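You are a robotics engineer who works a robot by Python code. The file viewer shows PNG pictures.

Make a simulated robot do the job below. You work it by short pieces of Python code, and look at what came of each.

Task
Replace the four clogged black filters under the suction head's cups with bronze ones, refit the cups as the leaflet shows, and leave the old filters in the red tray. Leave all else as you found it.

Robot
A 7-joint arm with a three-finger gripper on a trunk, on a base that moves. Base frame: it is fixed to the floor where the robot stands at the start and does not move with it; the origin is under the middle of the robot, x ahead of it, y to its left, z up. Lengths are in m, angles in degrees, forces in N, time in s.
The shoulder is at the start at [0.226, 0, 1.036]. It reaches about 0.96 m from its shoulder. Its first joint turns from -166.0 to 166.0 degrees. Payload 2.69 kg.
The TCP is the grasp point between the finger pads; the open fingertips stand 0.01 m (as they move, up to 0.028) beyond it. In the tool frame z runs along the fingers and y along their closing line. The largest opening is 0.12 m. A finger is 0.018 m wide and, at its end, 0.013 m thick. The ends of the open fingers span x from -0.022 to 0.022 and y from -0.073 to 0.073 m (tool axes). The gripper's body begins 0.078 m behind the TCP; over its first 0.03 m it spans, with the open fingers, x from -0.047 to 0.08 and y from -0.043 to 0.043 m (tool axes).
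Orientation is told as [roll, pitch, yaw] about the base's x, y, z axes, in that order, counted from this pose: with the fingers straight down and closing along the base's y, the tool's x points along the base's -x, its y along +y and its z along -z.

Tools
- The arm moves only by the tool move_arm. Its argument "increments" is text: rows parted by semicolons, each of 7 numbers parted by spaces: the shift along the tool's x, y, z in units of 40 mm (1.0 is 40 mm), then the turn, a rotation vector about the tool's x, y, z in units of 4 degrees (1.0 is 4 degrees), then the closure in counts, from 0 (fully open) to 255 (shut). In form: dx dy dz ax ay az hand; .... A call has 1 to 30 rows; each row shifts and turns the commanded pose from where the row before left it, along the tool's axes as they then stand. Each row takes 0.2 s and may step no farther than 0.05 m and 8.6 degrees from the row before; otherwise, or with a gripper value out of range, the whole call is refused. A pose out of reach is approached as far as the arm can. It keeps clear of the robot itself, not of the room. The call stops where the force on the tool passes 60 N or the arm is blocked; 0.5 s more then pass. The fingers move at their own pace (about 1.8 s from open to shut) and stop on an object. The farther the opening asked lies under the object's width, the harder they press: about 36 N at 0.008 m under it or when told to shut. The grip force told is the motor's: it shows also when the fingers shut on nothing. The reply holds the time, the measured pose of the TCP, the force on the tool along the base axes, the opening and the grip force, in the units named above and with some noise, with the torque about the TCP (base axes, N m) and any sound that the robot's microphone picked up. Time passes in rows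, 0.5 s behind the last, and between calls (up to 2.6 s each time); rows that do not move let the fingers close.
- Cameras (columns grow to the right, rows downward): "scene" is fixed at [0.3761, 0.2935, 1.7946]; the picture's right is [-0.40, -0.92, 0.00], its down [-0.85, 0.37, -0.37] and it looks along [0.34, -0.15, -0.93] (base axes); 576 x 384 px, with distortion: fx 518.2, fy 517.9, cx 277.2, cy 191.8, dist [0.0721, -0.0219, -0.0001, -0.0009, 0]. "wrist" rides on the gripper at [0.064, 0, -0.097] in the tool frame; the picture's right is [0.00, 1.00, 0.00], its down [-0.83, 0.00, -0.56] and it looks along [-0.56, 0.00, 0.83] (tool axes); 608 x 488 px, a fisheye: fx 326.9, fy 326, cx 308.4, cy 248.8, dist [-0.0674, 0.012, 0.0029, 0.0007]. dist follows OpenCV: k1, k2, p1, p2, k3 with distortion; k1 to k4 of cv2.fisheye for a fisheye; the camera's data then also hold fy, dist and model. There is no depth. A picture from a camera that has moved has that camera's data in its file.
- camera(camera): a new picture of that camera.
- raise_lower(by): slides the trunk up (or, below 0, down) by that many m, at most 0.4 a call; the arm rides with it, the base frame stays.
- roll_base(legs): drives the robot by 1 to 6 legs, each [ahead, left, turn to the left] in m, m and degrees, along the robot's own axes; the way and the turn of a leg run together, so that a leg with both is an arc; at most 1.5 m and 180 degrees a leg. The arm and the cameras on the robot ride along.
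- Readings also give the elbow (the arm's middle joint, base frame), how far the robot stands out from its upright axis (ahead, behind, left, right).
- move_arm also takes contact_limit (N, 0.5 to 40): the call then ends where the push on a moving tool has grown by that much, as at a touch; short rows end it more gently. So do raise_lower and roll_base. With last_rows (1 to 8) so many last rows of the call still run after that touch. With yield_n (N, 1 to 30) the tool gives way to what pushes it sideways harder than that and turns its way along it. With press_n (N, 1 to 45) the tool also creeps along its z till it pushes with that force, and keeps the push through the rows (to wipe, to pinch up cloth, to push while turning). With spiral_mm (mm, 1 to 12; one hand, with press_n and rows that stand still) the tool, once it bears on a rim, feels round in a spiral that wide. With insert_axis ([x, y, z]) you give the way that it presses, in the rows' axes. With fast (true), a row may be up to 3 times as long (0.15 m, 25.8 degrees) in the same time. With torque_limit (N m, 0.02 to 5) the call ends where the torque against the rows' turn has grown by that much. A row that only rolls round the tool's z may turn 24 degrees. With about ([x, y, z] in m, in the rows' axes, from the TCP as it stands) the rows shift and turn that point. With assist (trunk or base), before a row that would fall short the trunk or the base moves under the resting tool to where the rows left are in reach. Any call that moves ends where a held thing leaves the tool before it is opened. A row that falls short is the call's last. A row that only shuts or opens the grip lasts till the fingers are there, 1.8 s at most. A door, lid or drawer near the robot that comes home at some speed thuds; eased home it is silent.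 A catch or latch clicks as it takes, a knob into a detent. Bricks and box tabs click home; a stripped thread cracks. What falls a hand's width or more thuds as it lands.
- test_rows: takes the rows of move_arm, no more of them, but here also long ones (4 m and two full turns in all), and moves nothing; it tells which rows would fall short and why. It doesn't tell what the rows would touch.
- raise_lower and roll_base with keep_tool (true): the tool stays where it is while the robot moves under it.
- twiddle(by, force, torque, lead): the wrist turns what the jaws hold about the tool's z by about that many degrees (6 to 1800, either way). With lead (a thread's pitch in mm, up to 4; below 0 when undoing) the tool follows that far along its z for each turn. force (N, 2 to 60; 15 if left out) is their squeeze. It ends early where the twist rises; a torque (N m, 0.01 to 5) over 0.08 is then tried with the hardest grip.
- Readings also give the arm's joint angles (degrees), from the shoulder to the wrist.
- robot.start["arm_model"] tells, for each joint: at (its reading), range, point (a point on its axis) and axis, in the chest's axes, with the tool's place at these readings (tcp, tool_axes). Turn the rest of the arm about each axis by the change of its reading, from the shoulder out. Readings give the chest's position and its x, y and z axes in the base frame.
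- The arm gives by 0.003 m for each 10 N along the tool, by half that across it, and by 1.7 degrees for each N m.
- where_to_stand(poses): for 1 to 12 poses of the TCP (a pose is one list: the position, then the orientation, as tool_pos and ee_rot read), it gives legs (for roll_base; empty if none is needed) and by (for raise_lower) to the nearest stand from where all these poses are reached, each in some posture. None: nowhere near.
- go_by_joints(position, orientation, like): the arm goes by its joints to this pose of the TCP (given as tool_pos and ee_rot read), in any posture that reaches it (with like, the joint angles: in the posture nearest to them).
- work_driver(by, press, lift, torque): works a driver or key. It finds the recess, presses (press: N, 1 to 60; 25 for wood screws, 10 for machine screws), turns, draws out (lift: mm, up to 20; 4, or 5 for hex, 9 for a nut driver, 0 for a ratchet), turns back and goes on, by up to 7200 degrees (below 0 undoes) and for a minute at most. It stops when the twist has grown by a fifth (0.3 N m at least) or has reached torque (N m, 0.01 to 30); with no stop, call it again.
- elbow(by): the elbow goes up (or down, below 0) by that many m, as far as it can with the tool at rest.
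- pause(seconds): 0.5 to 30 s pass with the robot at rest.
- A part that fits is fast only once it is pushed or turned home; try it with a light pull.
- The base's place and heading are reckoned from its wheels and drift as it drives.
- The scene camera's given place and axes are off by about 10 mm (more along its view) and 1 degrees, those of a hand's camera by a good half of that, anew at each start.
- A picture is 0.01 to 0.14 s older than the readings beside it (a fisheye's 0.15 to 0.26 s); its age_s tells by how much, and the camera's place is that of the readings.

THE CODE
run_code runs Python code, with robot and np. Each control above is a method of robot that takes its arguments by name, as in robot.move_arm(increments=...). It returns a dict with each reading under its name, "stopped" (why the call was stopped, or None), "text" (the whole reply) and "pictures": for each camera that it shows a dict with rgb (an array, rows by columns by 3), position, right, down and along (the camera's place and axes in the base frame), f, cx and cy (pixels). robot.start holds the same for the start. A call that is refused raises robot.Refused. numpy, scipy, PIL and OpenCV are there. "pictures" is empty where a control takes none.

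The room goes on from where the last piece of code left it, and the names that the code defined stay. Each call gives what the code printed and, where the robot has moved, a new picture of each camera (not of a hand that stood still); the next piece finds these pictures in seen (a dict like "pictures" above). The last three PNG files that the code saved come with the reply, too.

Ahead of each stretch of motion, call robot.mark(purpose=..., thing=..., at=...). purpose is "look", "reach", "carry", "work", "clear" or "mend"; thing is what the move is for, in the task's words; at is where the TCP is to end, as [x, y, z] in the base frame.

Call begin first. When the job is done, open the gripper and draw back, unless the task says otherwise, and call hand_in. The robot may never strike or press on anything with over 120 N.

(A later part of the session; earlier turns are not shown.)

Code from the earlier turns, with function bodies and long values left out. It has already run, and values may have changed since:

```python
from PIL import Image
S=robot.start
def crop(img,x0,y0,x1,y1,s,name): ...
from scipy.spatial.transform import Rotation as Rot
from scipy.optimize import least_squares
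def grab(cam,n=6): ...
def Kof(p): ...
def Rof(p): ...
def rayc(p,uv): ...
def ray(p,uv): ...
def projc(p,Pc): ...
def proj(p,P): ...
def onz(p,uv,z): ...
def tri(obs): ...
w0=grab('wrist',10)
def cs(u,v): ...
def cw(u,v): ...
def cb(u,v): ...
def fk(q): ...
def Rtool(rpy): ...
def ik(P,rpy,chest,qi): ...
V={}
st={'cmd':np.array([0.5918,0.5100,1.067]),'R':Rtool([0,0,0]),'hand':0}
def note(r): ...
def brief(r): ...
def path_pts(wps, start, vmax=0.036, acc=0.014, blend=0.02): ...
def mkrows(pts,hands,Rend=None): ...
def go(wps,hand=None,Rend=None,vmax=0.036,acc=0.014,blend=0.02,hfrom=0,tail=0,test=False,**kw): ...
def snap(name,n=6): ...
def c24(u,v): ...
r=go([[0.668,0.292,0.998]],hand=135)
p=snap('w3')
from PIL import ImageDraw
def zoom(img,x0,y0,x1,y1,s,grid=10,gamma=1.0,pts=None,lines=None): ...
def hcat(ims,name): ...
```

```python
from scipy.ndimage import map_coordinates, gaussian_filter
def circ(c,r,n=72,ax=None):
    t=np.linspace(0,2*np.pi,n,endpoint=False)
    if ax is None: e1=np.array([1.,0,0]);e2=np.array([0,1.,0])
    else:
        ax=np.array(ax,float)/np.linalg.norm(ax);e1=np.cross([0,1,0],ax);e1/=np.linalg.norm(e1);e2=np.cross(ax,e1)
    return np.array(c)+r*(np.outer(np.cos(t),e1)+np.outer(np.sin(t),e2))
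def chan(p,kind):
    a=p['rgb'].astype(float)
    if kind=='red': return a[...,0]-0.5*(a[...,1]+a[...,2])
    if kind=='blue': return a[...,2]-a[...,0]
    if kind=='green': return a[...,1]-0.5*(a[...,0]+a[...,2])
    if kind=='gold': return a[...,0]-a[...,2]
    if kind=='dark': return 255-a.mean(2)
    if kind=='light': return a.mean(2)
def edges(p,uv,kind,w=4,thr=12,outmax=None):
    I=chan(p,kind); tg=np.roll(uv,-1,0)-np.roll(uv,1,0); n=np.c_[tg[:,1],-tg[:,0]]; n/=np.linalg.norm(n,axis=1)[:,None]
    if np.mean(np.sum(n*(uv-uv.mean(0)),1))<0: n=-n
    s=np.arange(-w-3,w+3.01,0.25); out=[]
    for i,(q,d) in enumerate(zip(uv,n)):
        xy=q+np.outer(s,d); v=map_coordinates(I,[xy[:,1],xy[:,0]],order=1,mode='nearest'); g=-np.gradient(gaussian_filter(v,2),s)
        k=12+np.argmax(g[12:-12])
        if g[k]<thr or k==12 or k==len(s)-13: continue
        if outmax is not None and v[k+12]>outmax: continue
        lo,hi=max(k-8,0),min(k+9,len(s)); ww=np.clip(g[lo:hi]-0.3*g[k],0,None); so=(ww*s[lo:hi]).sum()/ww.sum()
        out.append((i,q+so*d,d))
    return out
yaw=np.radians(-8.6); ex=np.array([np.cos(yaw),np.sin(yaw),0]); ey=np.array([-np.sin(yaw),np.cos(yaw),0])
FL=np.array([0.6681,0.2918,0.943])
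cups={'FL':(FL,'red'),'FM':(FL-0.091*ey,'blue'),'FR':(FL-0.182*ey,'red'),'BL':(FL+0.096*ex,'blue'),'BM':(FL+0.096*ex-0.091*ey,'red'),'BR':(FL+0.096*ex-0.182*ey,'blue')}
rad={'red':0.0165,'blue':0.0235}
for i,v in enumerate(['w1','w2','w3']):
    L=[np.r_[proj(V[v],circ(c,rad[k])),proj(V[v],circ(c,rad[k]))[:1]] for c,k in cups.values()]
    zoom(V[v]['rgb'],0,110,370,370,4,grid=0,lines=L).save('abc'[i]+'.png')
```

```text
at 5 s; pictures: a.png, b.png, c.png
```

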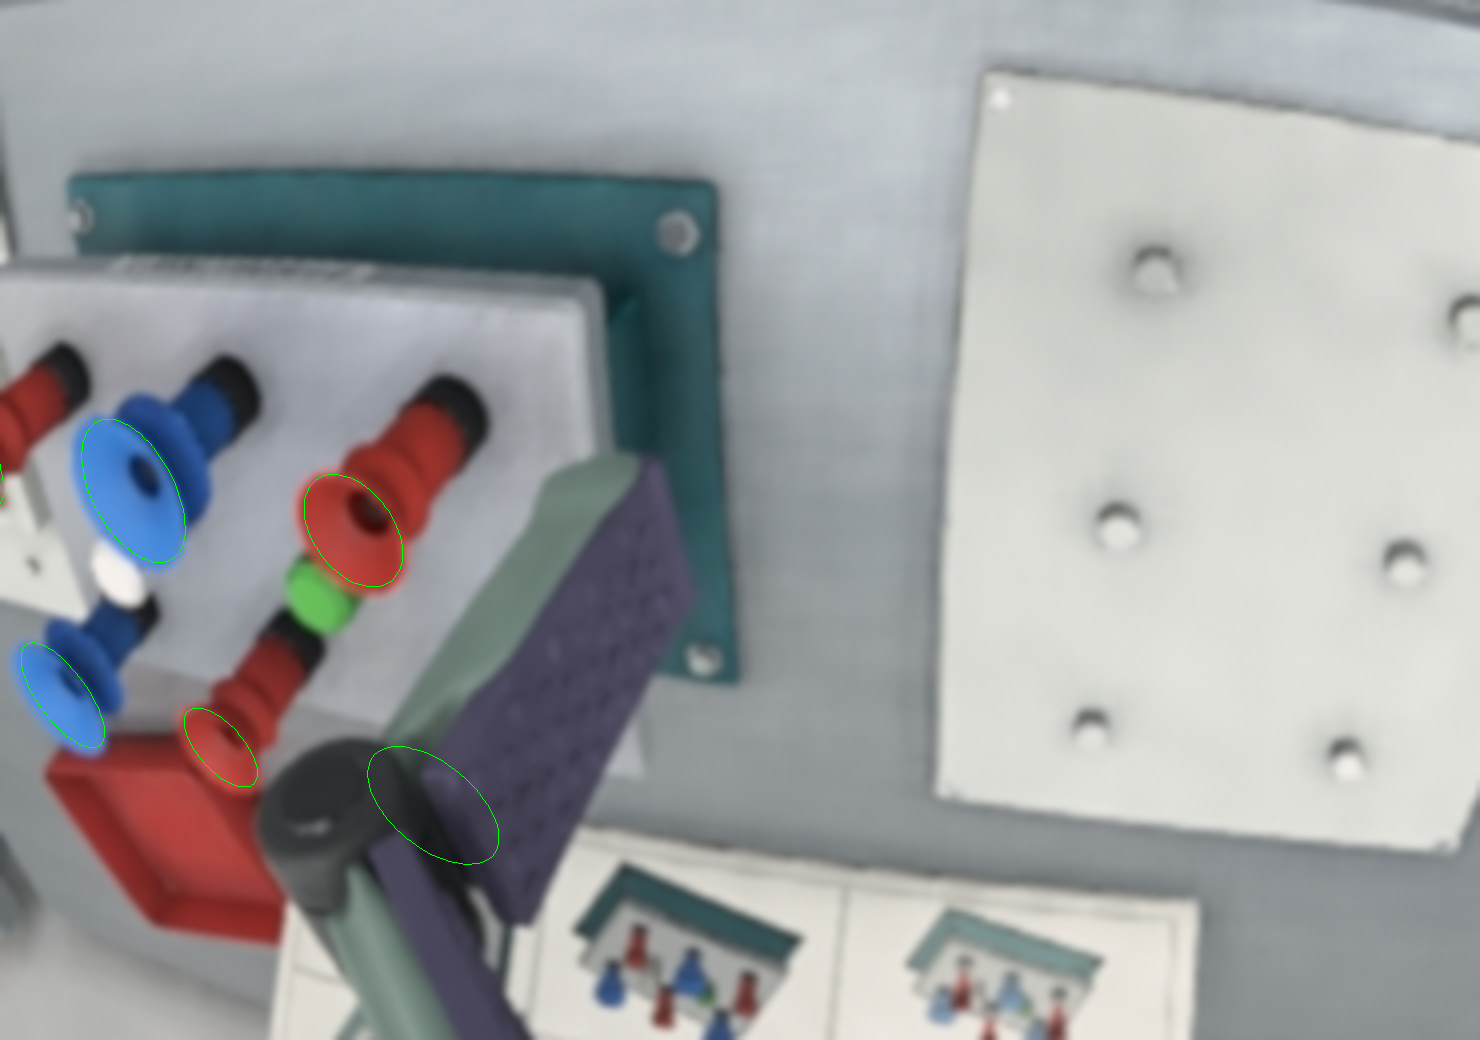

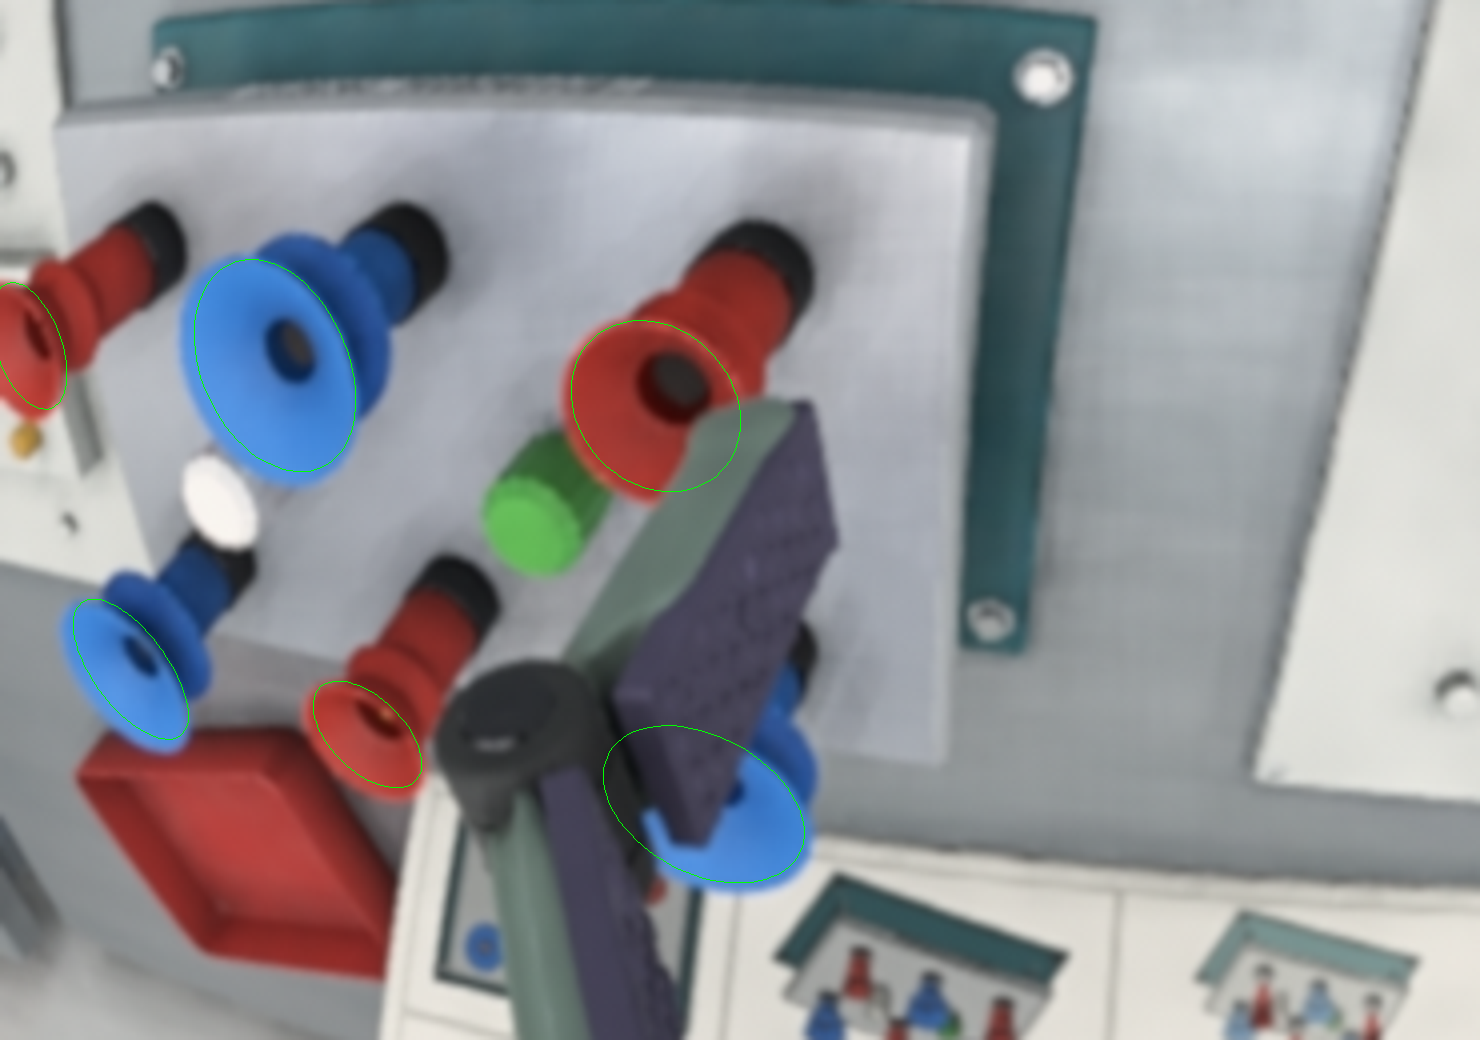

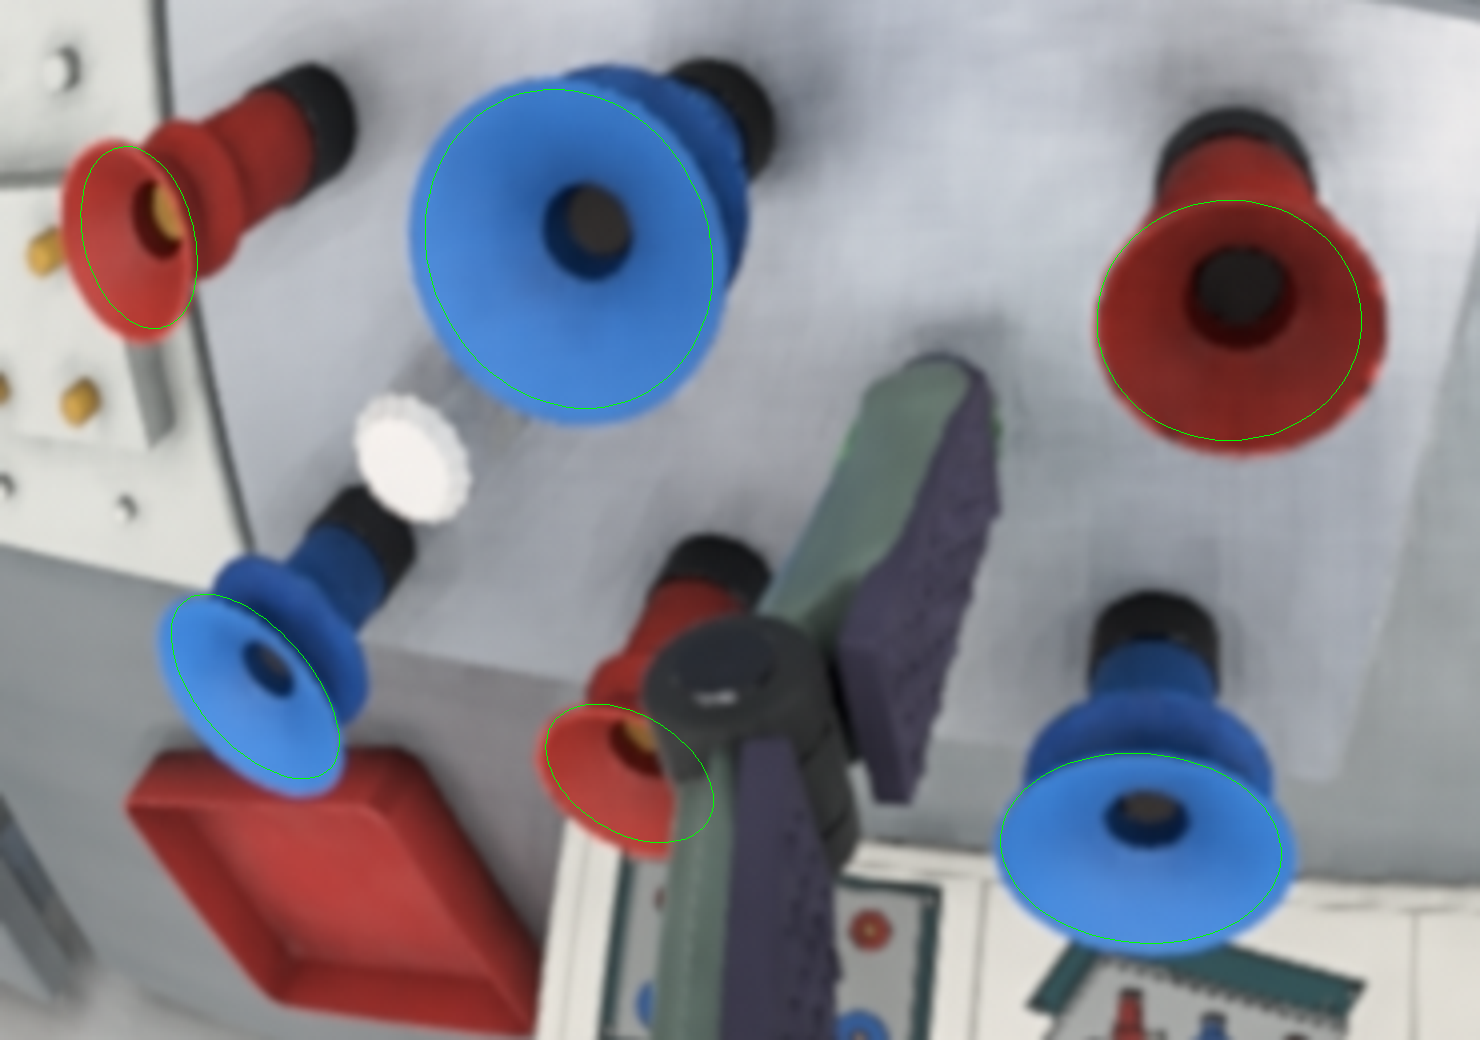

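```python
def enh(img,lo=120,hi=245):
    return np.clip((np.asarray(img).astype(float)-lo)*255/(hi-lo),0,255).astype(np.uint8)
zoom(enh(V['w1']['rgb']),225,115,430,330,6).save('a.png')
zoom(enh(V['w2']['rgb']),305,80,530,320,5.5).save('b.png')
zoom(enh(V['w3']['rgb']),430,70,605,320,5.5).save('c.png')
```

```text
at 5 s; pictures: a.png, b.png, c.png
```

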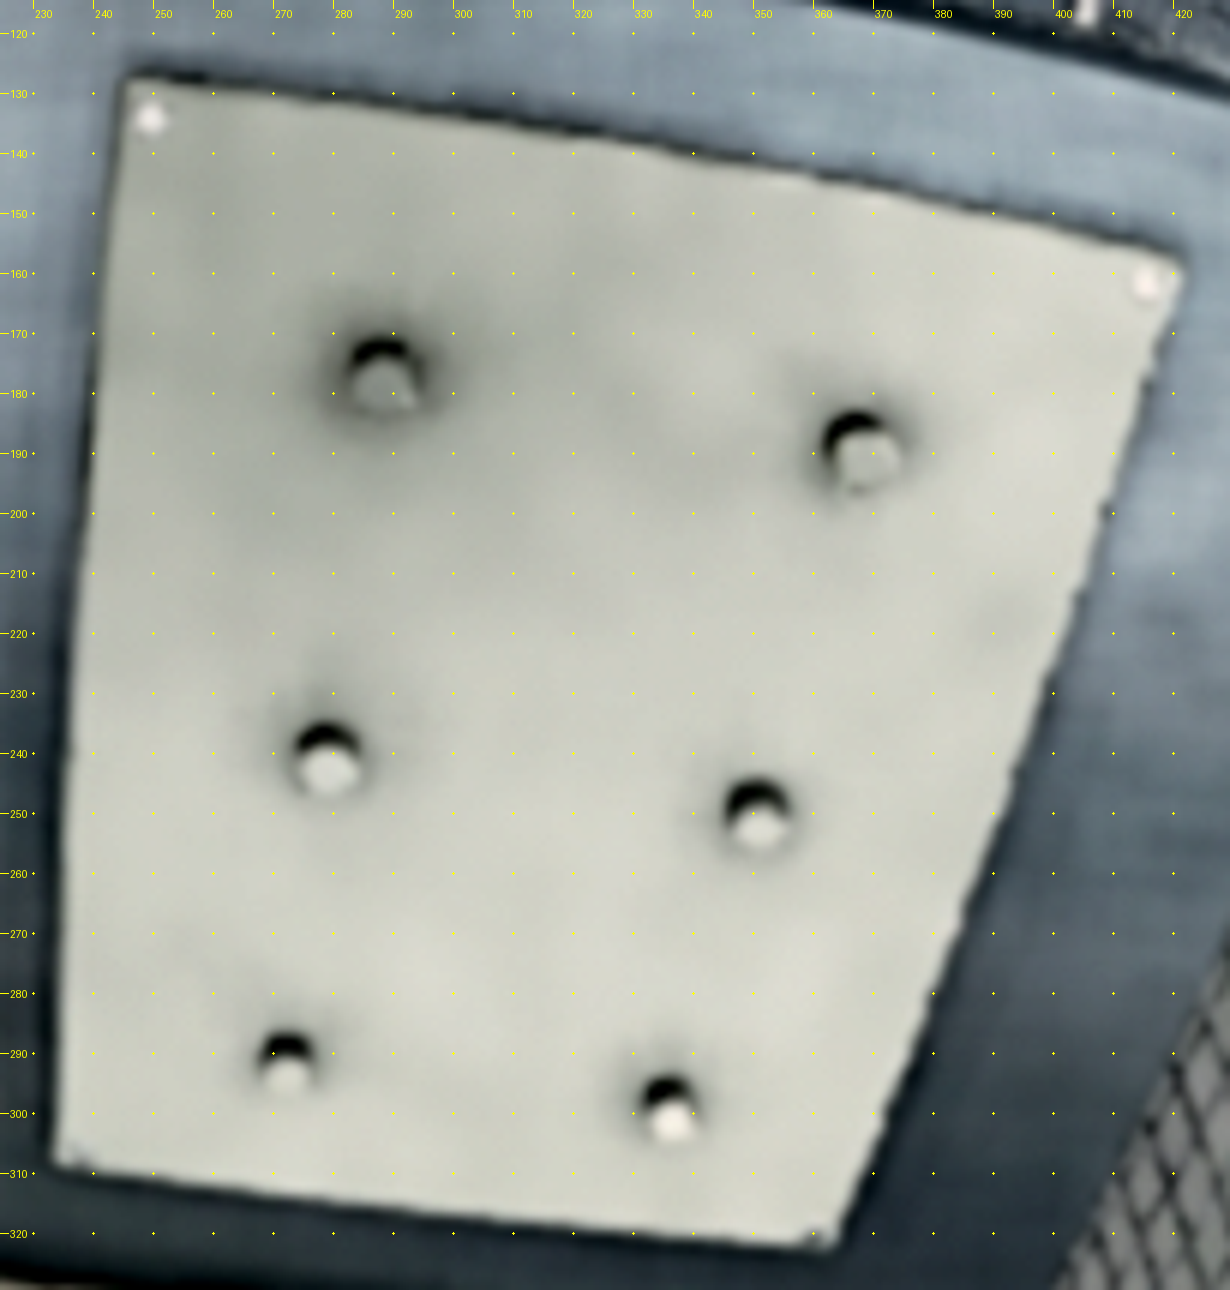

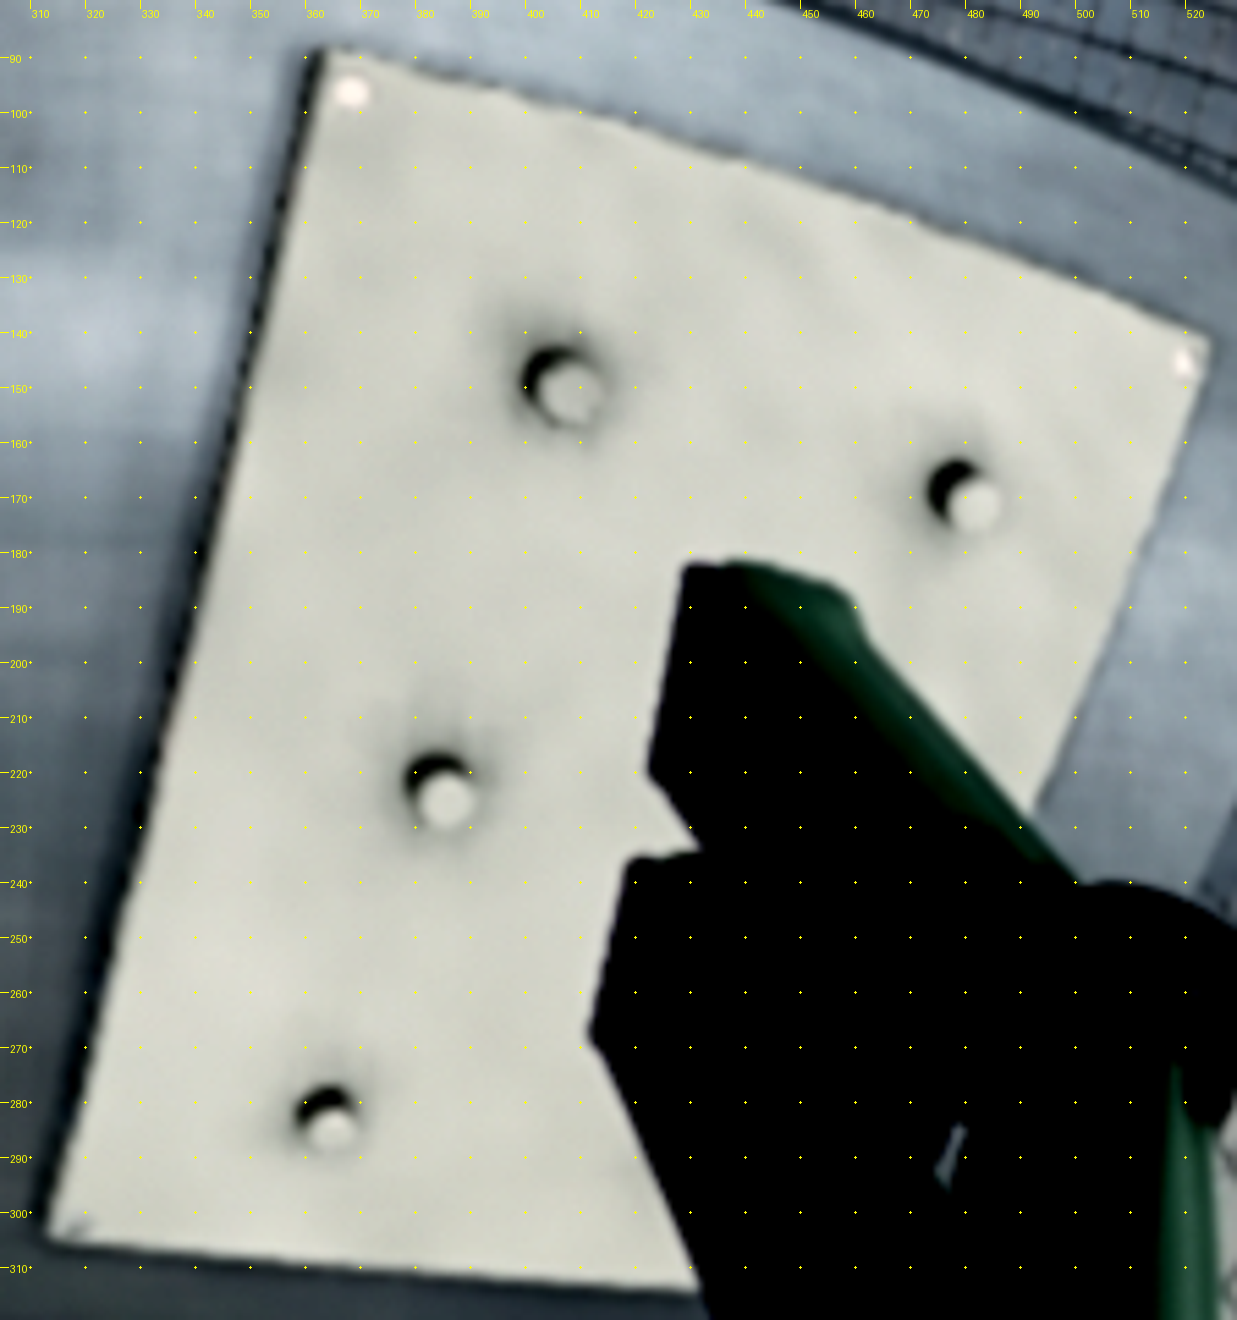

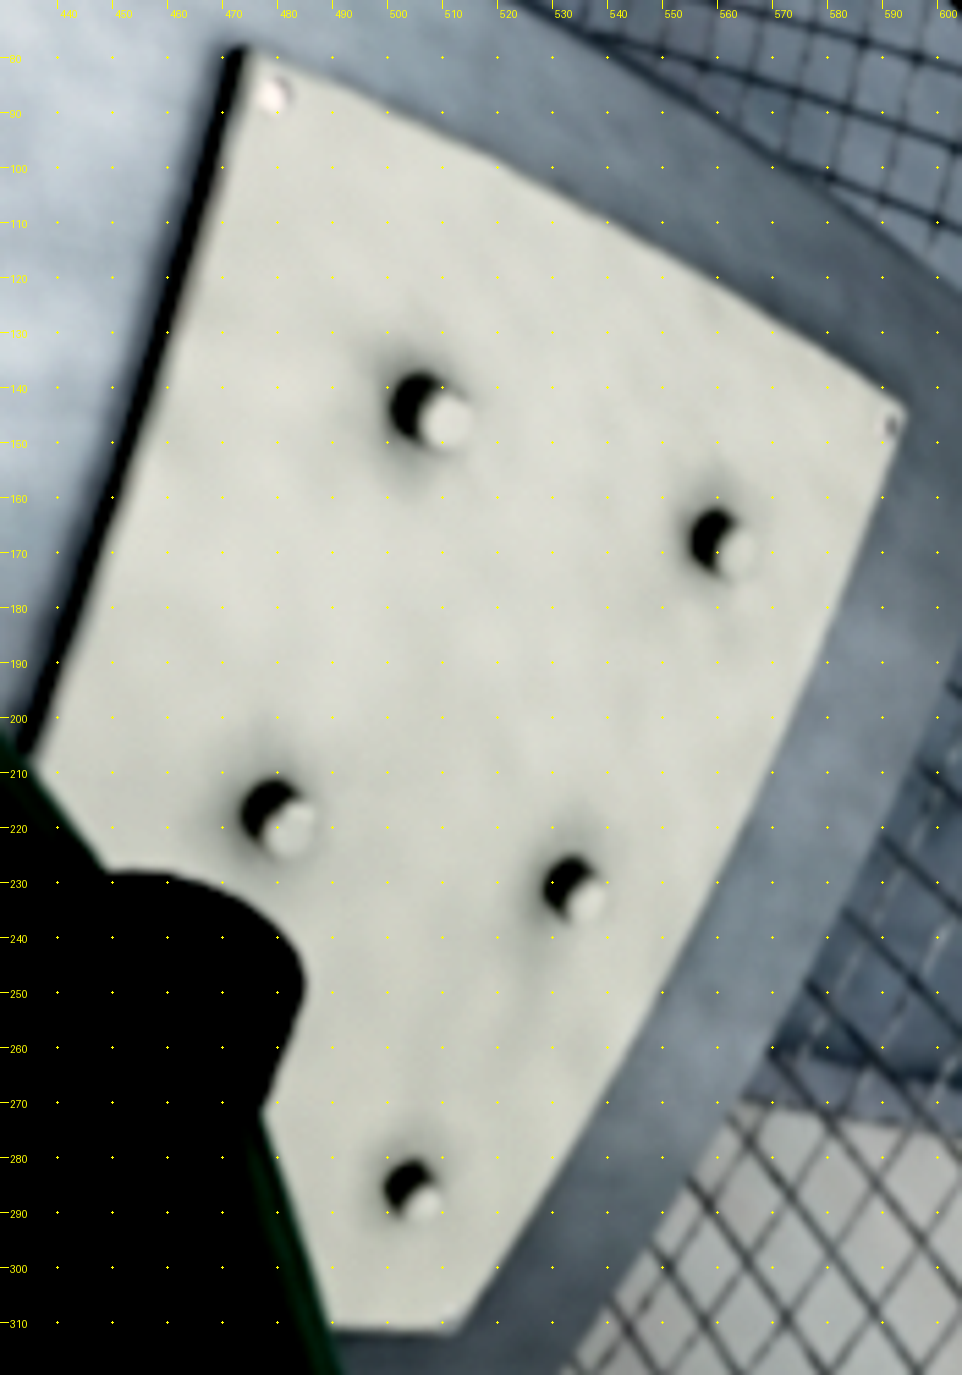

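```python
def cz(x0,y0,s): return lambda X,Y:np.array([x0+X/s-0.5,y0+Y/s-0.5])
a=cz(225,115,6);b=cz(305,80,5.5);c=cz(430,70,5.5)
OBS={'w1':{'pFR':a(385,386),'pFL':a(866,459),'pMR':a(328,772),'pML':a(759,829),'pBR':a(287,1076),'pBL':a(672,1123),'sFR':a(150,118),'sFL':a(1147,283),'cFR':a(124,79),'cFL':a(1188,260),'cBR':a(54,1163),'cBL':a(833,1249)},
'w2':{'pFR':b(569,392),'pFL':b(974,505),'pMR':b(446,800),'pBR':b(333,1131),'sFR':b(351,92),'sFL':b(1186,361),'cFR':b(326,46),'cFL':b(1213,339),'cBR':b(46,1240)},
'w3':{'pFR':c(446,420),'pFL':c(737,552),'pMR':c(288,828),'pML':c(587,901),'pBL':c(425,1203),'sFR':c(275,95),'sFL':c(890,422),'cFR':c(249,50),'cFL':c(908,407),'cBL':c(456,1334)}}
# given mount (tool frame)
Rm=Rtool([0,0,0]).T@Rof(S['pictures']['wrist']); print(Rm.T)
for v in ['w1','w2','w3']:
    Rt=Rtool(V[v]['r']['ee_rot']); print((Rt.T@Rof(V[v])).T.round(4).tolist(), Rt.T@(V[v]['position']-V[v]['r']['tool_pos']))
GRID={'FL':(0,0),'FM':(0,1),'FR':(0,2),'BL':(1,0),'BM':(1,1),'BR':(1,2)}; COL={'FL':'red','FM':'blue','FR':'red','BL':'blue','BM':'red','BR':'blue'}
def gpos(g,k):
    i,j=GRID[k];y=g[3];return np.array([g[0]+i*g[4]*np.cos(y)+j*g[5]*np.sin(y),g[1]+i*g[4]*np.sin(y)-j*g[5]*np.cos(y),g[2]])
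def corr(p,rv,dt=np.zeros(3),drv=np.zeros(3),dp=np.zeros(3)):
    q=dict(p);R=Rof(p);q['position']=p['position']+R@dt+dp;R=Rot.from_rotvec(drv).as_matrix()@R@Rot.from_rotvec(rv).as_matrix();q['right'],q['down'],q['along']=R.T;return q
def runBA(views,sp=0.0004,sr=0.03,verbose=True):
    names=sorted({k for v in views for k in OBS.get(v,{})})
    X0=[tri([(V[v],OBS[v][k]) for v in views if k in OBS.get(v,{})])[0] for k in names]
    x=np.r_[np.zeros(3),[0.6685,0.2925,0.943,yaw,0.096,0.092,0.018,0.0255],np.ravel(X0),np.zeros(6*len(views))]
    def un(x):
        n=11+3*len(names);cams={v:corr(V[v],x[:3],drv=x[n+6*i:n+6*i+3],dp=x[n+6*i+3:n+6*i+6]) for i,v in enumerate(views)}
        return x[3:11],dict(zip(names,x[11:n].reshape(-1,3))),cams,x[n:].reshape(-1,6)
    for it in range(3):
        g,X,cams,_=un(x);E=[]
        for v in views:
            for k in GRID:
                if (v,k) in SKIP: continue
                uv=proj(cams[v],circ(gpos(g,k),g[6 if COL[k]=='red' else 7]))
                e=[t for t in edges(V[v],uv,COL[k],w=3 if it==0 else 2,thr=14,outmax=35) if 3<t[1][0]<604]
                if len(e)>8:E.append((v,k,np.array([t[0] for t in e]),np.array([t[1] for t in e]),np.array([t[2] for t in e])))
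        def f(x,det=False):
            g,X,cams,d=un(x);res=[]
            for v,k,i,q,n in E:
                uv=proj(cams[v],circ(gpos(g,k),g[6 if COL[k]=='red' else 7])[i]);res.append(np.sum((uv-q)*n,1)/0.8)
                if det: print(v,k,len(i),np.round(res[-1].std()*0.8,2),np.round(res[-1].mean()*0.8,2))
            for v in views:
                for k,uv in OBS.get(v,{}).items():
                    res.append((proj(cams[v],X[k])[0]-uv)/0.4)
                    if det and np.abs(res[-1]).max()>1.5: print(v,k,res[-1]*0.4)
            for pre in 'psc':
                z=np.array([X[k][2] for k in names if k[0]==pre]);res.append((z-z.mean())/0.0003)
            res.append((d[:,:3]/np.radians(sr)).ravel());res.append((d[:,3:]/sp).ravel())
            return np.concatenate(res)
        s=least_squares(f,x,loss='soft_l1',x_scale=0.001);x=s.x
    g,X,cams,d=un(x)
    if verbose:
        f(x,True);C=np.linalg.inv(s.jac.T@s.jac);print('rv',np.degrees(x[:3]),np.degrees(np.sqrt(np.diag(C)[:3])));print('grid',g,np.degrees(g[3]),np.sqrt(np.diag(C)[3:11]));print(X);print(np.c_[np.degrees(d[:,:3]),d[:,3:]*1000])
    return x[:3],g,X,cams
SKIP={('w1','BL'),('w1','FR')}
rv,g,X,cams=runBA(['w1','w2','w3'])
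```

```text
[[ 0.0047  1.     -0.0003]
 [-0.8312  0.0038 -0.5559]
 [-0.5559  0.0029  0.8312]]
[[0.0054, 1.0, -0.0008], [-0.8324, 0.004, -0.5542], [-0.5542, 0.0037, 0.8324]] [ 0.0636 -0.002  -0.0956]
[[0.0048, 1.0, -0.0008], [-0.8308, 0.0035, -0.5565], [-0.5565, 0.0034, 0.8308]] [ 0.0651 -0.0011 -0.0966]
[[0.0061, 1.0, 0.0007], [-0.831, 0.0055, -0.5562], [-0.5562, 0.0028, 0.831]] [ 0.0646 -0.0004 -0.0963]
w1 FL 55 0.27 -0.14
w1 FM 53 0.15 0.06
w1 BM 30 0.24 -0.19
w1 BR 47 0.17 0.0
w2 FL 35 0.35 -0.04
w2 FM 53 0.19 -0.03
w2 FR 18 0.42 0.15
w2 BL 30 0.42 0.06
w2 BM 46 0.26 -0.14
w2 BR 53 0.14 -0.12
w3 FL 60 0.42 0.14
w3 FM 56 0.26 0.0
w3 FR 51 0.17 -0.03
w3 BL 50 0.34 -0.01
w3 BM 38 0.32 -0.21
w3 BR 53 0.21 -0.15
rv [-0.7778  0.4688  0.612 ] [0.0832 0.1055 0.1521]
grid [ 0.6697  0.2949  0.9457 -0.1595  0.0966  0.0907  0.0181  0.0252] -9.136580366863049 [0.0005 0.0005 0.0007 0.0033 0.0004 0.0003 0.0001 0.0001]
{'cBL': array([0.9053, 0.6   , 0.8214]), 'cBR': array([0.8725, 0.4007, 0.8214]), 'cFL': array([0.6362, 0.6441, 0.8213]), 'cFR': array([0.6047, 0.4451, 0.8213]), 'pBL': array([0.8462, 0.5532, 0.8318]), 'pBR': array([0.8313, 0.4633, 0.8318]), 'pFL': array([0.6772, 0.5809, 0.8317]), 'pFR': array([0.6628, 0.491 , 0.8317]), 'pML': array([0.7618, 0.5666, 0.8318]), 'pMR': array([0.7472, 0.477 , 0.8317]), 'sFL': array([0.6412, 0.6355, 0.8234]), 'sFR': array([0.6121, 0.4497, 0.8234])}
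[[-0.0319 -0.0318 -0.006   0.1773 -0.1785  0.9381]
 [ 0.0072  0.0155  0.037  -0.3513  0.149  -0.0046]
 [ 0.017   0.0084 -0.0213  0.1053  0.0234 -0.8687]]
at 5 s; pictures: none, as the robot has not moved
```

```python
FOBS=[(0.1199,{'Ln':(164.5,222.8),'Lf':(174,259.5),'Lrn':(113,304),'Lrf':(132.5,341),'An':(469,195.3),'Af':(459.7,234),'Bn':(455,249.5),'Bf':(445.5,282),'Arn':(532.5,270.5),'Brf':(483.5,359.3)}),
(0.092,{'Ln':(202.3,209.3),'Lf':(209.3,245.5),'Lrn':(161.5,284),'Lrf':(176,321.3),'An':(429.5,182.2),'Af':(422.7,220),'Bn':(419,235.7),'Bf':(412,268),'Arn':(481.5,249.5),'Brf':(444,342.3)}),
(0.057,{'Lf':(249.7,238),'Lrn':(220,272),'Lrf':(227.3,310.7),'An':(385,174),'Af':(380.6,212),'Bn':(378.7,227.7),'Bf':(374,260.5),'Arn':(424,237),'Brf':(397.7,332.5)})]
Rm=Rot.from_matrix([Rm]+[Rtool(V[v]['r']['ee_rot']).T@Rof(V[v]) for v in ['w1','w2','w3']]).mean().as_matrix()
tm=np.array([0.0648,-0.0012,-0.0962])
def fpt(k,w,zt,hw,off,L,d):
    y=(w/2+d)*(-1 if k[0]=='L' else 1);xc={'L':0,'A':off,'B':-off}[k[0]]
    return np.array([xc+(hw if k[-1]=='n' else -hw),y,zt-(L if k[1]=='r' else 0)])
def ffit(srv):
    def f(x):
        R=Rm@Rot.from_rotvec(x[:3]).as_matrix();t=x[3:6];res=[]
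        for i,(w,o) in enumerate(FOBS):
            for k,uv in o.items(): res.append((projc(w0,(fpt(k,w,x[6+i],*x[9:13])-t)@R)[0]-uv)/0.6)
        res.append([(x[6]-0.010)/0.0004,x[12]/0.0005,(x[9]-0.009)/0.0005,(x[10]-0.013)/0.0005]);res.append(np.degrees(x[:3]-rv)/srv)
        return np.concatenate(res)
    s=least_squares(f,np.r_[rv,tm,0.01,0.02,0.026,0.009,0.013,0.035,0],x_scale=0.001)
    C=np.sqrt(np.diag(np.linalg.inv(s.jac.T@s.jac)))
    print(np.degrees(s.x[:3]),np.degrees(C[:3]),s.x[3:]*1000,C[3:]*1000,np.round(s.fun*0.6,1),sep='\n');return s.x
xf=ffit(5);xf=ffit(0.12)
```

```text
[0.0569 0.7071 0.2393]
[0.1529 0.1338 0.0504]
[ 67.806   -4.6225 -97.399   10.      20.7931  27.2904   8.6592  12.6631  48.2568   1.1985]
[0.3321 0.3142 0.6361 0.4    0.4324 0.4516 0.0644 0.084  0.2682 0.1772]
[-0.6  0.4 -1.5 -1.4  0.   0.1 -0.4  1.3 -0.3  1.2 -0.1 -0.6  0.3 -0.4  0.3 -1.8 -1.1 -1.5 -0.1  1.8 -0.2  0.6 -1.3 -1.1  1.4 -0.9  0.7  1.3  0.   1.5  0.2
  0.1  0.7  0.1  0.7 -1.2 -0.7 -1.1 -0.4  1.6 -1.7 -1.5  0.7 -0.8  1.6  1.   1.1  1.6  1.2  0.2  1.   0.2  1.2 -1.4 -1.8 -1.1 -1.   2.1  0.   1.4 -0.4 -0.4
  0.1  0.  -0. ]
[-0.4677  0.5551  0.3032]
[0.0949 0.0892 0.0455]
[ 68.5491  -4.2226 -96.3982  10.      20.6888  27.0894   8.709   12.693   47.7373   1.1212]
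[0.2909 0.2124 0.5883 0.4    0.431  0.4479 0.0637 0.0835 0.2372 0.1752]
[-1.   0.5 -1.6 -1.2  0.3  0.4  0.2  1.3  0.2  0.9  0.3 -0.7  0.6 -0.6  0.5 -2.  -1.4 -1.3 -0.8  1.6 -0.6  0.5 -1.5 -1.   1.3 -0.5  0.9  1.5  0.4  0.9  0.5
 -0.1  1.  -0.2  0.9 -1.4 -0.9 -1.  -0.9  1.4 -1.8 -1.5  0.5 -0.5  1.7  1.2  1.3  1.1  1.3 -0.1  1.1 -0.1  1.3 -1.5 -2.2 -0.9 -1.4  2.1  0.   1.3 -0.3 -0.4
  1.6  0.4 -1.5]
at 5 s; pictures: none, as the robot has not moved
```

```python
def fpt2(k,w,zt,hw,off,L,d,hwr,dr,sk):
    root=k[1]=='r'
    y=(w/2+(dr if root else d))*(-1 if k[0]=='L' else 1);xc={'L':0,'A':off,'B':-off}[k[0]]
    h=hwr if root else hw
    return np.array([xc+(h if k[-1]=='n' else -h),y,zt-(L if root else 0)+(sk if (k[-1]=='f' and not root) else 0)])
def ffit2(srv):
    def f(x):
        R=Rm@Rot.from_rotvec(x[:3]).as_matrix();t=x[3:6];res=[]
        for i,(w,o) in enumerate(FOBS):
            for k,uv in o.items(): res.append((projc(w0,(fpt2(k,w,x[6+i],*x[9:16])-t)@R)[0]-uv)/0.6)
        res.append([(x[6]-0.010)/0.0004,x[12]/0.0005,(x[9]-0.009)/0.0005,(x[10]-0.013)/0.0005,x[14]/0.002,x[15]/0.001]);res.append(np.degrees(x[:3]-rv)/srv)
        return np.concatenate(res)
    s=least_squares(f,np.r_[rv,tm,0.01,0.02,0.026,0.009,0.013,0.035,0,0.009,0,0],x_scale=0.001)
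    C=np.sqrt(np.diag(np.linalg.inv(s.jac.T@s.jac)))
    print(np.degrees(s.x[:3]),np.degrees(C[:3]),s.x[3:]*1000,C[3:]*1000,np.round(s.fun*0.6,1),sep='\n');return s.x
xf=ffit2(5);xf=ffit2(0.12)
```

```text
[-1.3789  0.5164  0.2667]
[0.2575 0.1432 0.0513]
[ 69.5961  -4.2209 -94.0417  10.      20.4961  26.7687   8.9243  12.87    46.1257   0.004    8.3817   1.5743  -0.3742]
[0.4255 0.3346 0.7638 0.4    0.4326 0.4547 0.112  0.0873 0.3761 0.2132 0.099  0.1798 0.3085]
[-0.   0.3 -0.4  0.1  0.1  0.8 -0.5 -0.4  0.4  0.2  0.1  0.3 -0.1 -0.2 -0.4 -0.4 -0.5 -0.5 -0.2  0.1  0.7  0.1 -0.  -0.   0.5 -0.  -0.2 -0.1  0.1 -0.  -0.
  0.6  0.1 -0.1 -0.1 -0.   0.6 -0.3  0.1  0.   0.1 -0.6 -0.7  0.1  0.4 -0.2  0.3 -0.1  0.2  0.4 -0.2 -0.1 -0.1 -0.3 -0.3 -0.2 -0.1  0.8  0.   0.  -0.1 -0.2
  0.5 -0.2 -0.1  0.  -0. ]
[-0.8912  0.4896  0.3157]
[0.1085 0.0909 0.0458]
[ 68.9887  -4.166  -94.9909  10.      20.5982  26.9561   8.9716  12.8524  46.5967   0.2205   8.2982   1.572   -0.1976]
[0.2975 0.2155 0.6147 0.4    0.4306 0.4473 0.1097 0.087  0.296  0.1888 0.089  0.1802 0.3023]
[ 0.   0.4 -0.3  0.1  0.1  1.  -0.8 -0.3  0.1  0.1 -0.2  0.1  0.  -0.3 -0.3 -0.5 -0.6 -0.9  0.4  0.2  0.7  0.2 -0.   0.1  0.6  0.1 -0.2 -0.  -0.1  0.  -0.2
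  0.6  0.2 -0.1 -0.  -0.   0.3 -0.5  0.5  0.1 -0.  -0.5 -0.5  0.2  0.4 -0.3  0.3  0.   0.2  0.5  0.  -0.1  0.1 -0.2 -0.7 -0.4  0.   0.8  0.   0.3 -0.  -0.2
  0.5 -0.1 -0.6  0.1 -1.5]
at 5 s; pictures: none, as the robot has not moved
```

```python
CAL={'rv':np.radians([-0.85,0.48,0.36]),'t':np.array([0.0689,-0.0042,-0.0951])}
def cal(p): return corr(p,CAL['rv'],dt=Rm.T@(CAL['t']-tm))
def toolpose(p):
    R=Rof(p)@Rm.T; return p['position']-R@tm,R
def tcam():
    q=dict(w0);q['position']=CAL['t'];q['right'],q['down'],q['along']=(Rm@Rot.from_rotvec(CAL['rv']).as_matrix()).T;return q
def fitcirc(views,c0,r0,kind,fixr=False,fixz=False,thr=14,outmax=35,w=4,sel=None):
    x=np.r_[c0,r0]
    for it in range(4):
        E=[]
        for p in views:
            e=edges(p,proj(p,circ(x[:3],x[3])),kind,w=w if it<2 else 2,thr=thr,outmax=outmax)
            if sel: e=[t for t in e if sel(t)]
            if len(e)>5:E.append((p,np.array([t[0] for t in e]),np.array([t[1] for t in e]),np.array([t[2] for t in e])))
        def f(y):
            res=[np.sum((proj(p,circ(y[:3],y[3])[i])-q)*n,1) for p,i,q,n in E]
            res.append([(y[3]-r0)*(1e5 if fixr else 10),(y[2]-c0[2])*(1e5 if fixz else 10)]);return np.concatenate(res)
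        s=least_squares(f,x,loss='soft_l1',f_scale=0.4,x_scale=0.001);x=s.x
    return x,np.round(s.fun.std(),2),len(s.fun)-2
for v in ['w1','w2','w3']: print(v,toolpose(V[v])[0],V[v]['r']['tool_pos'])
print(st)
print(fitcirc([cal(V[v]) for v in ['w1','w2','w3']],[0.6655,0.292,0.9445],0.0181,'red'))
print(fitcirc([cal(V['w3'])],[0.6655,0.292,0.9445],0.0181,'red',fixr=True))
print(fitcirc([cal(V['w3'])],[0.6655,0.292,0.9445],0.0181,'red',fixz=True))
robot.mark(purpose='reach',thing='red cup, front left',at=[0.6655,0.292,0.953])
r=go([[0.6657,0.2917,0.9545]],vmax=0.02,acc=0.01)
p=snap('w4');print(toolpose(p)[0])
print(fitcirc([cal(V[v]) for v in ['w3','w4']],[0.6655,0.292,0.9445],0.0181,'red'))
print(fitcirc([cal(V['w4'])],[0.6655,0.292,0.9445],0.0181,'red',fixr=True))
crop(p['rgb'],0,0,608,488,2.4,'a.png')
```

```text
w1 [0.5921 0.5096 1.067 ] [0.5911, 0.5103, 1.0677]
w2 [0.6408 0.3909 1.0294] [0.641, 0.3908, 1.0289]
w3 [0.6679 0.2932 0.9962] [0.6676, 0.2924, 0.9961]
{'cmd': array([0.668, 0.292, 0.998]), 'R': array([[-1.,  0.,  0.],
       [ 0.,  1.,  0.],
       [ 0.,  0., -1.]]), 'hand': 135}
(array([0.6664, 0.2919, 0.9443, 0.0182]), np.float64(0.49), 148)
(array([0.666 , 0.2919, 0.9449, 0.0181]), np.float64(0.32), 59)
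(array([0.6662, 0.2919, 0.9445, 0.0181]), np.float64(0.32), 59)
t 6.4 | tool_pos [0.6651, 0.2928, 0.9542] | ee_rot [0.2, 0.1, 0.1] | ft_force [-0.7, -0.3, 0.7] | ft_torque [0.01, 0.03, 0.02] | width 0.057 | grasp_force 0.1 | stopped None
    ["joints allow a turn about the tool's z of: [220.0, -10.0]"]
[0.6674 0.2928 0.9545]
(array([0.6675, 0.292 , 0.9417, 0.0185]), np.float64(0.42), 65)
(array([0.6667, 0.2957, 0.9455, 0.0181]), np.float64(0.35), 57)
at 6 s; pictures: scene, wrist, a.png
```

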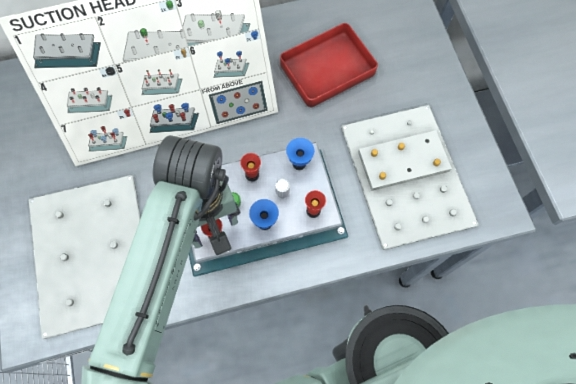

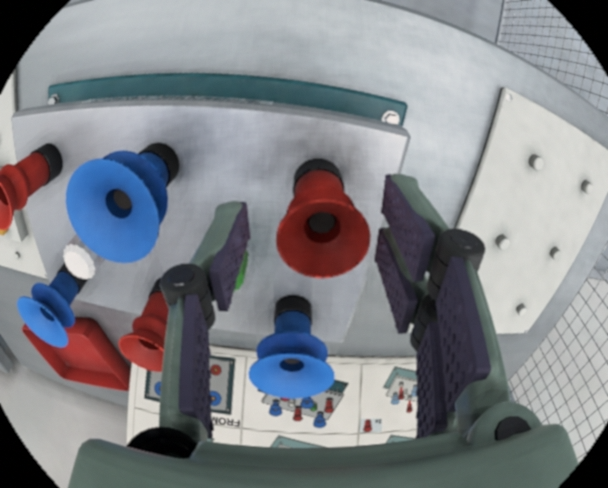

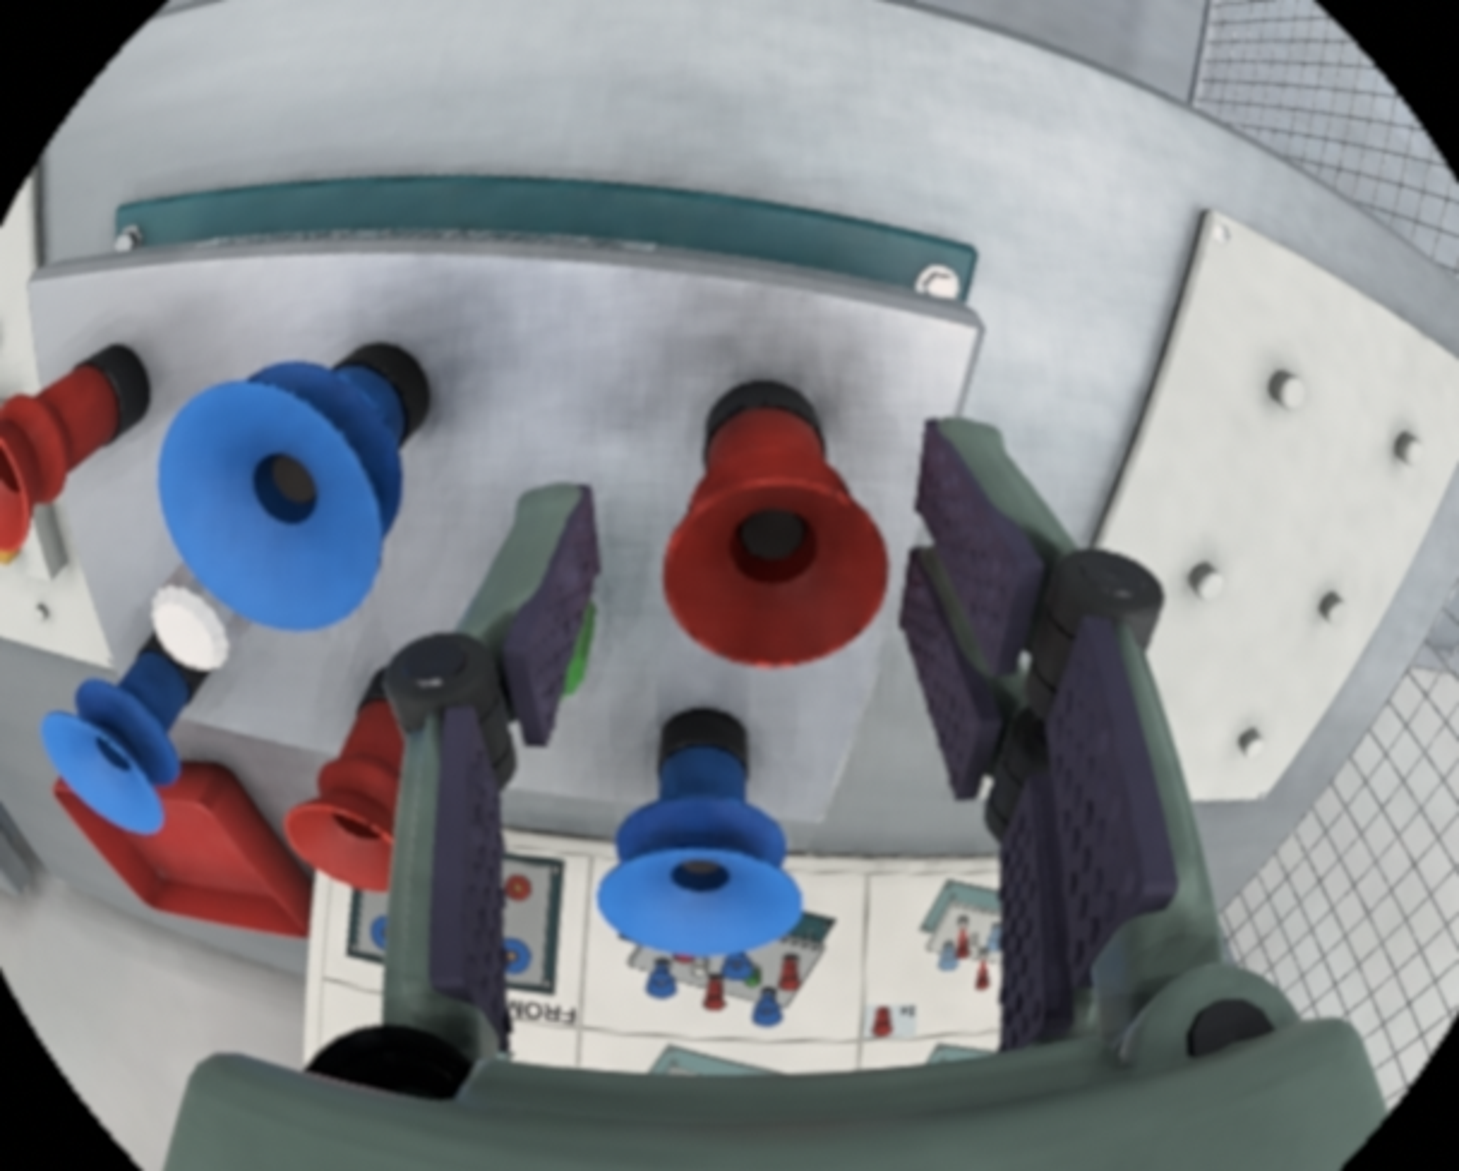

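```python
print(r['text'])
sh=np.array([-0.0041,-0.003,-0.0011])
G=g.copy();G[:3]+=sh; XW={k:v+sh for k,v in X.items()}
p=cal(V['w4'])
L=[proj(p,circ(gpos(G,k),G[6 if COL[k]=='red' else 7])) for k in GRID]
zoom(p['rgb'],0,60,608,420,2.5,grid=0,lines=L,pts=proj(p,list(XW.values()))).save('a.png')
p=cal(V['w3'])
L=[proj(p,circ(gpos(G,k),G[6 if COL[k]=='red' else 7])) for k in GRID]
zoom(p['rgb'],0,60,608,420,2.5,grid=0,lines=L,pts=proj(p,list(XW.values()))).save('b.png')
zoom(enh(V['w4']['rgb']),445,80,608,345,5).save('c.png')
print(Rof(V['w4']).T,Rof(V['w3']).T)
```

```text
t: 6.4
tool_pos: [0.6651, 0.2928, 0.9542]
ee_rot: [0.2, 0.1, 0.1]
ft_force: [-0.7, -0.3, 0.7]
ft_torque: [0.01, 0.03, 0.02]
width: 0.057
grasp_force: 0.1
joint angles: [-94.8, 109.3, 71.5, 129.0, -116.5, -91.5, -37.8]
elbow: [0.3627, 0.4863, 1.1648]
joints allow a turn about the tool's z of: [220.0, -10.0]
trunk travel left (down, up): [-0.613, 0.0]
robot x, y, heading: [0.1294, 0.1501, -0.1]
stands out: [0.586, 0.306, 0.415, 0.306]
chest position: [0.2572, 0.1488, 1.0352]
chest axes: [[1.0, 0.0008, 0.0], [-0.0008, 1.0, 0.0], [0.0, 0.0, 1.0]]
[[-0.0068  1.      0.0018]
 [ 0.8321  0.0047  0.5547]
 [ 0.5546  0.0053 -0.8321]] [[-0.0079  1.      0.0045]
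 [ 0.832   0.004   0.5548]
 [ 0.5548  0.0081 -0.832 ]]
at 6 s; pictures: a.png, b.png, c.png
```

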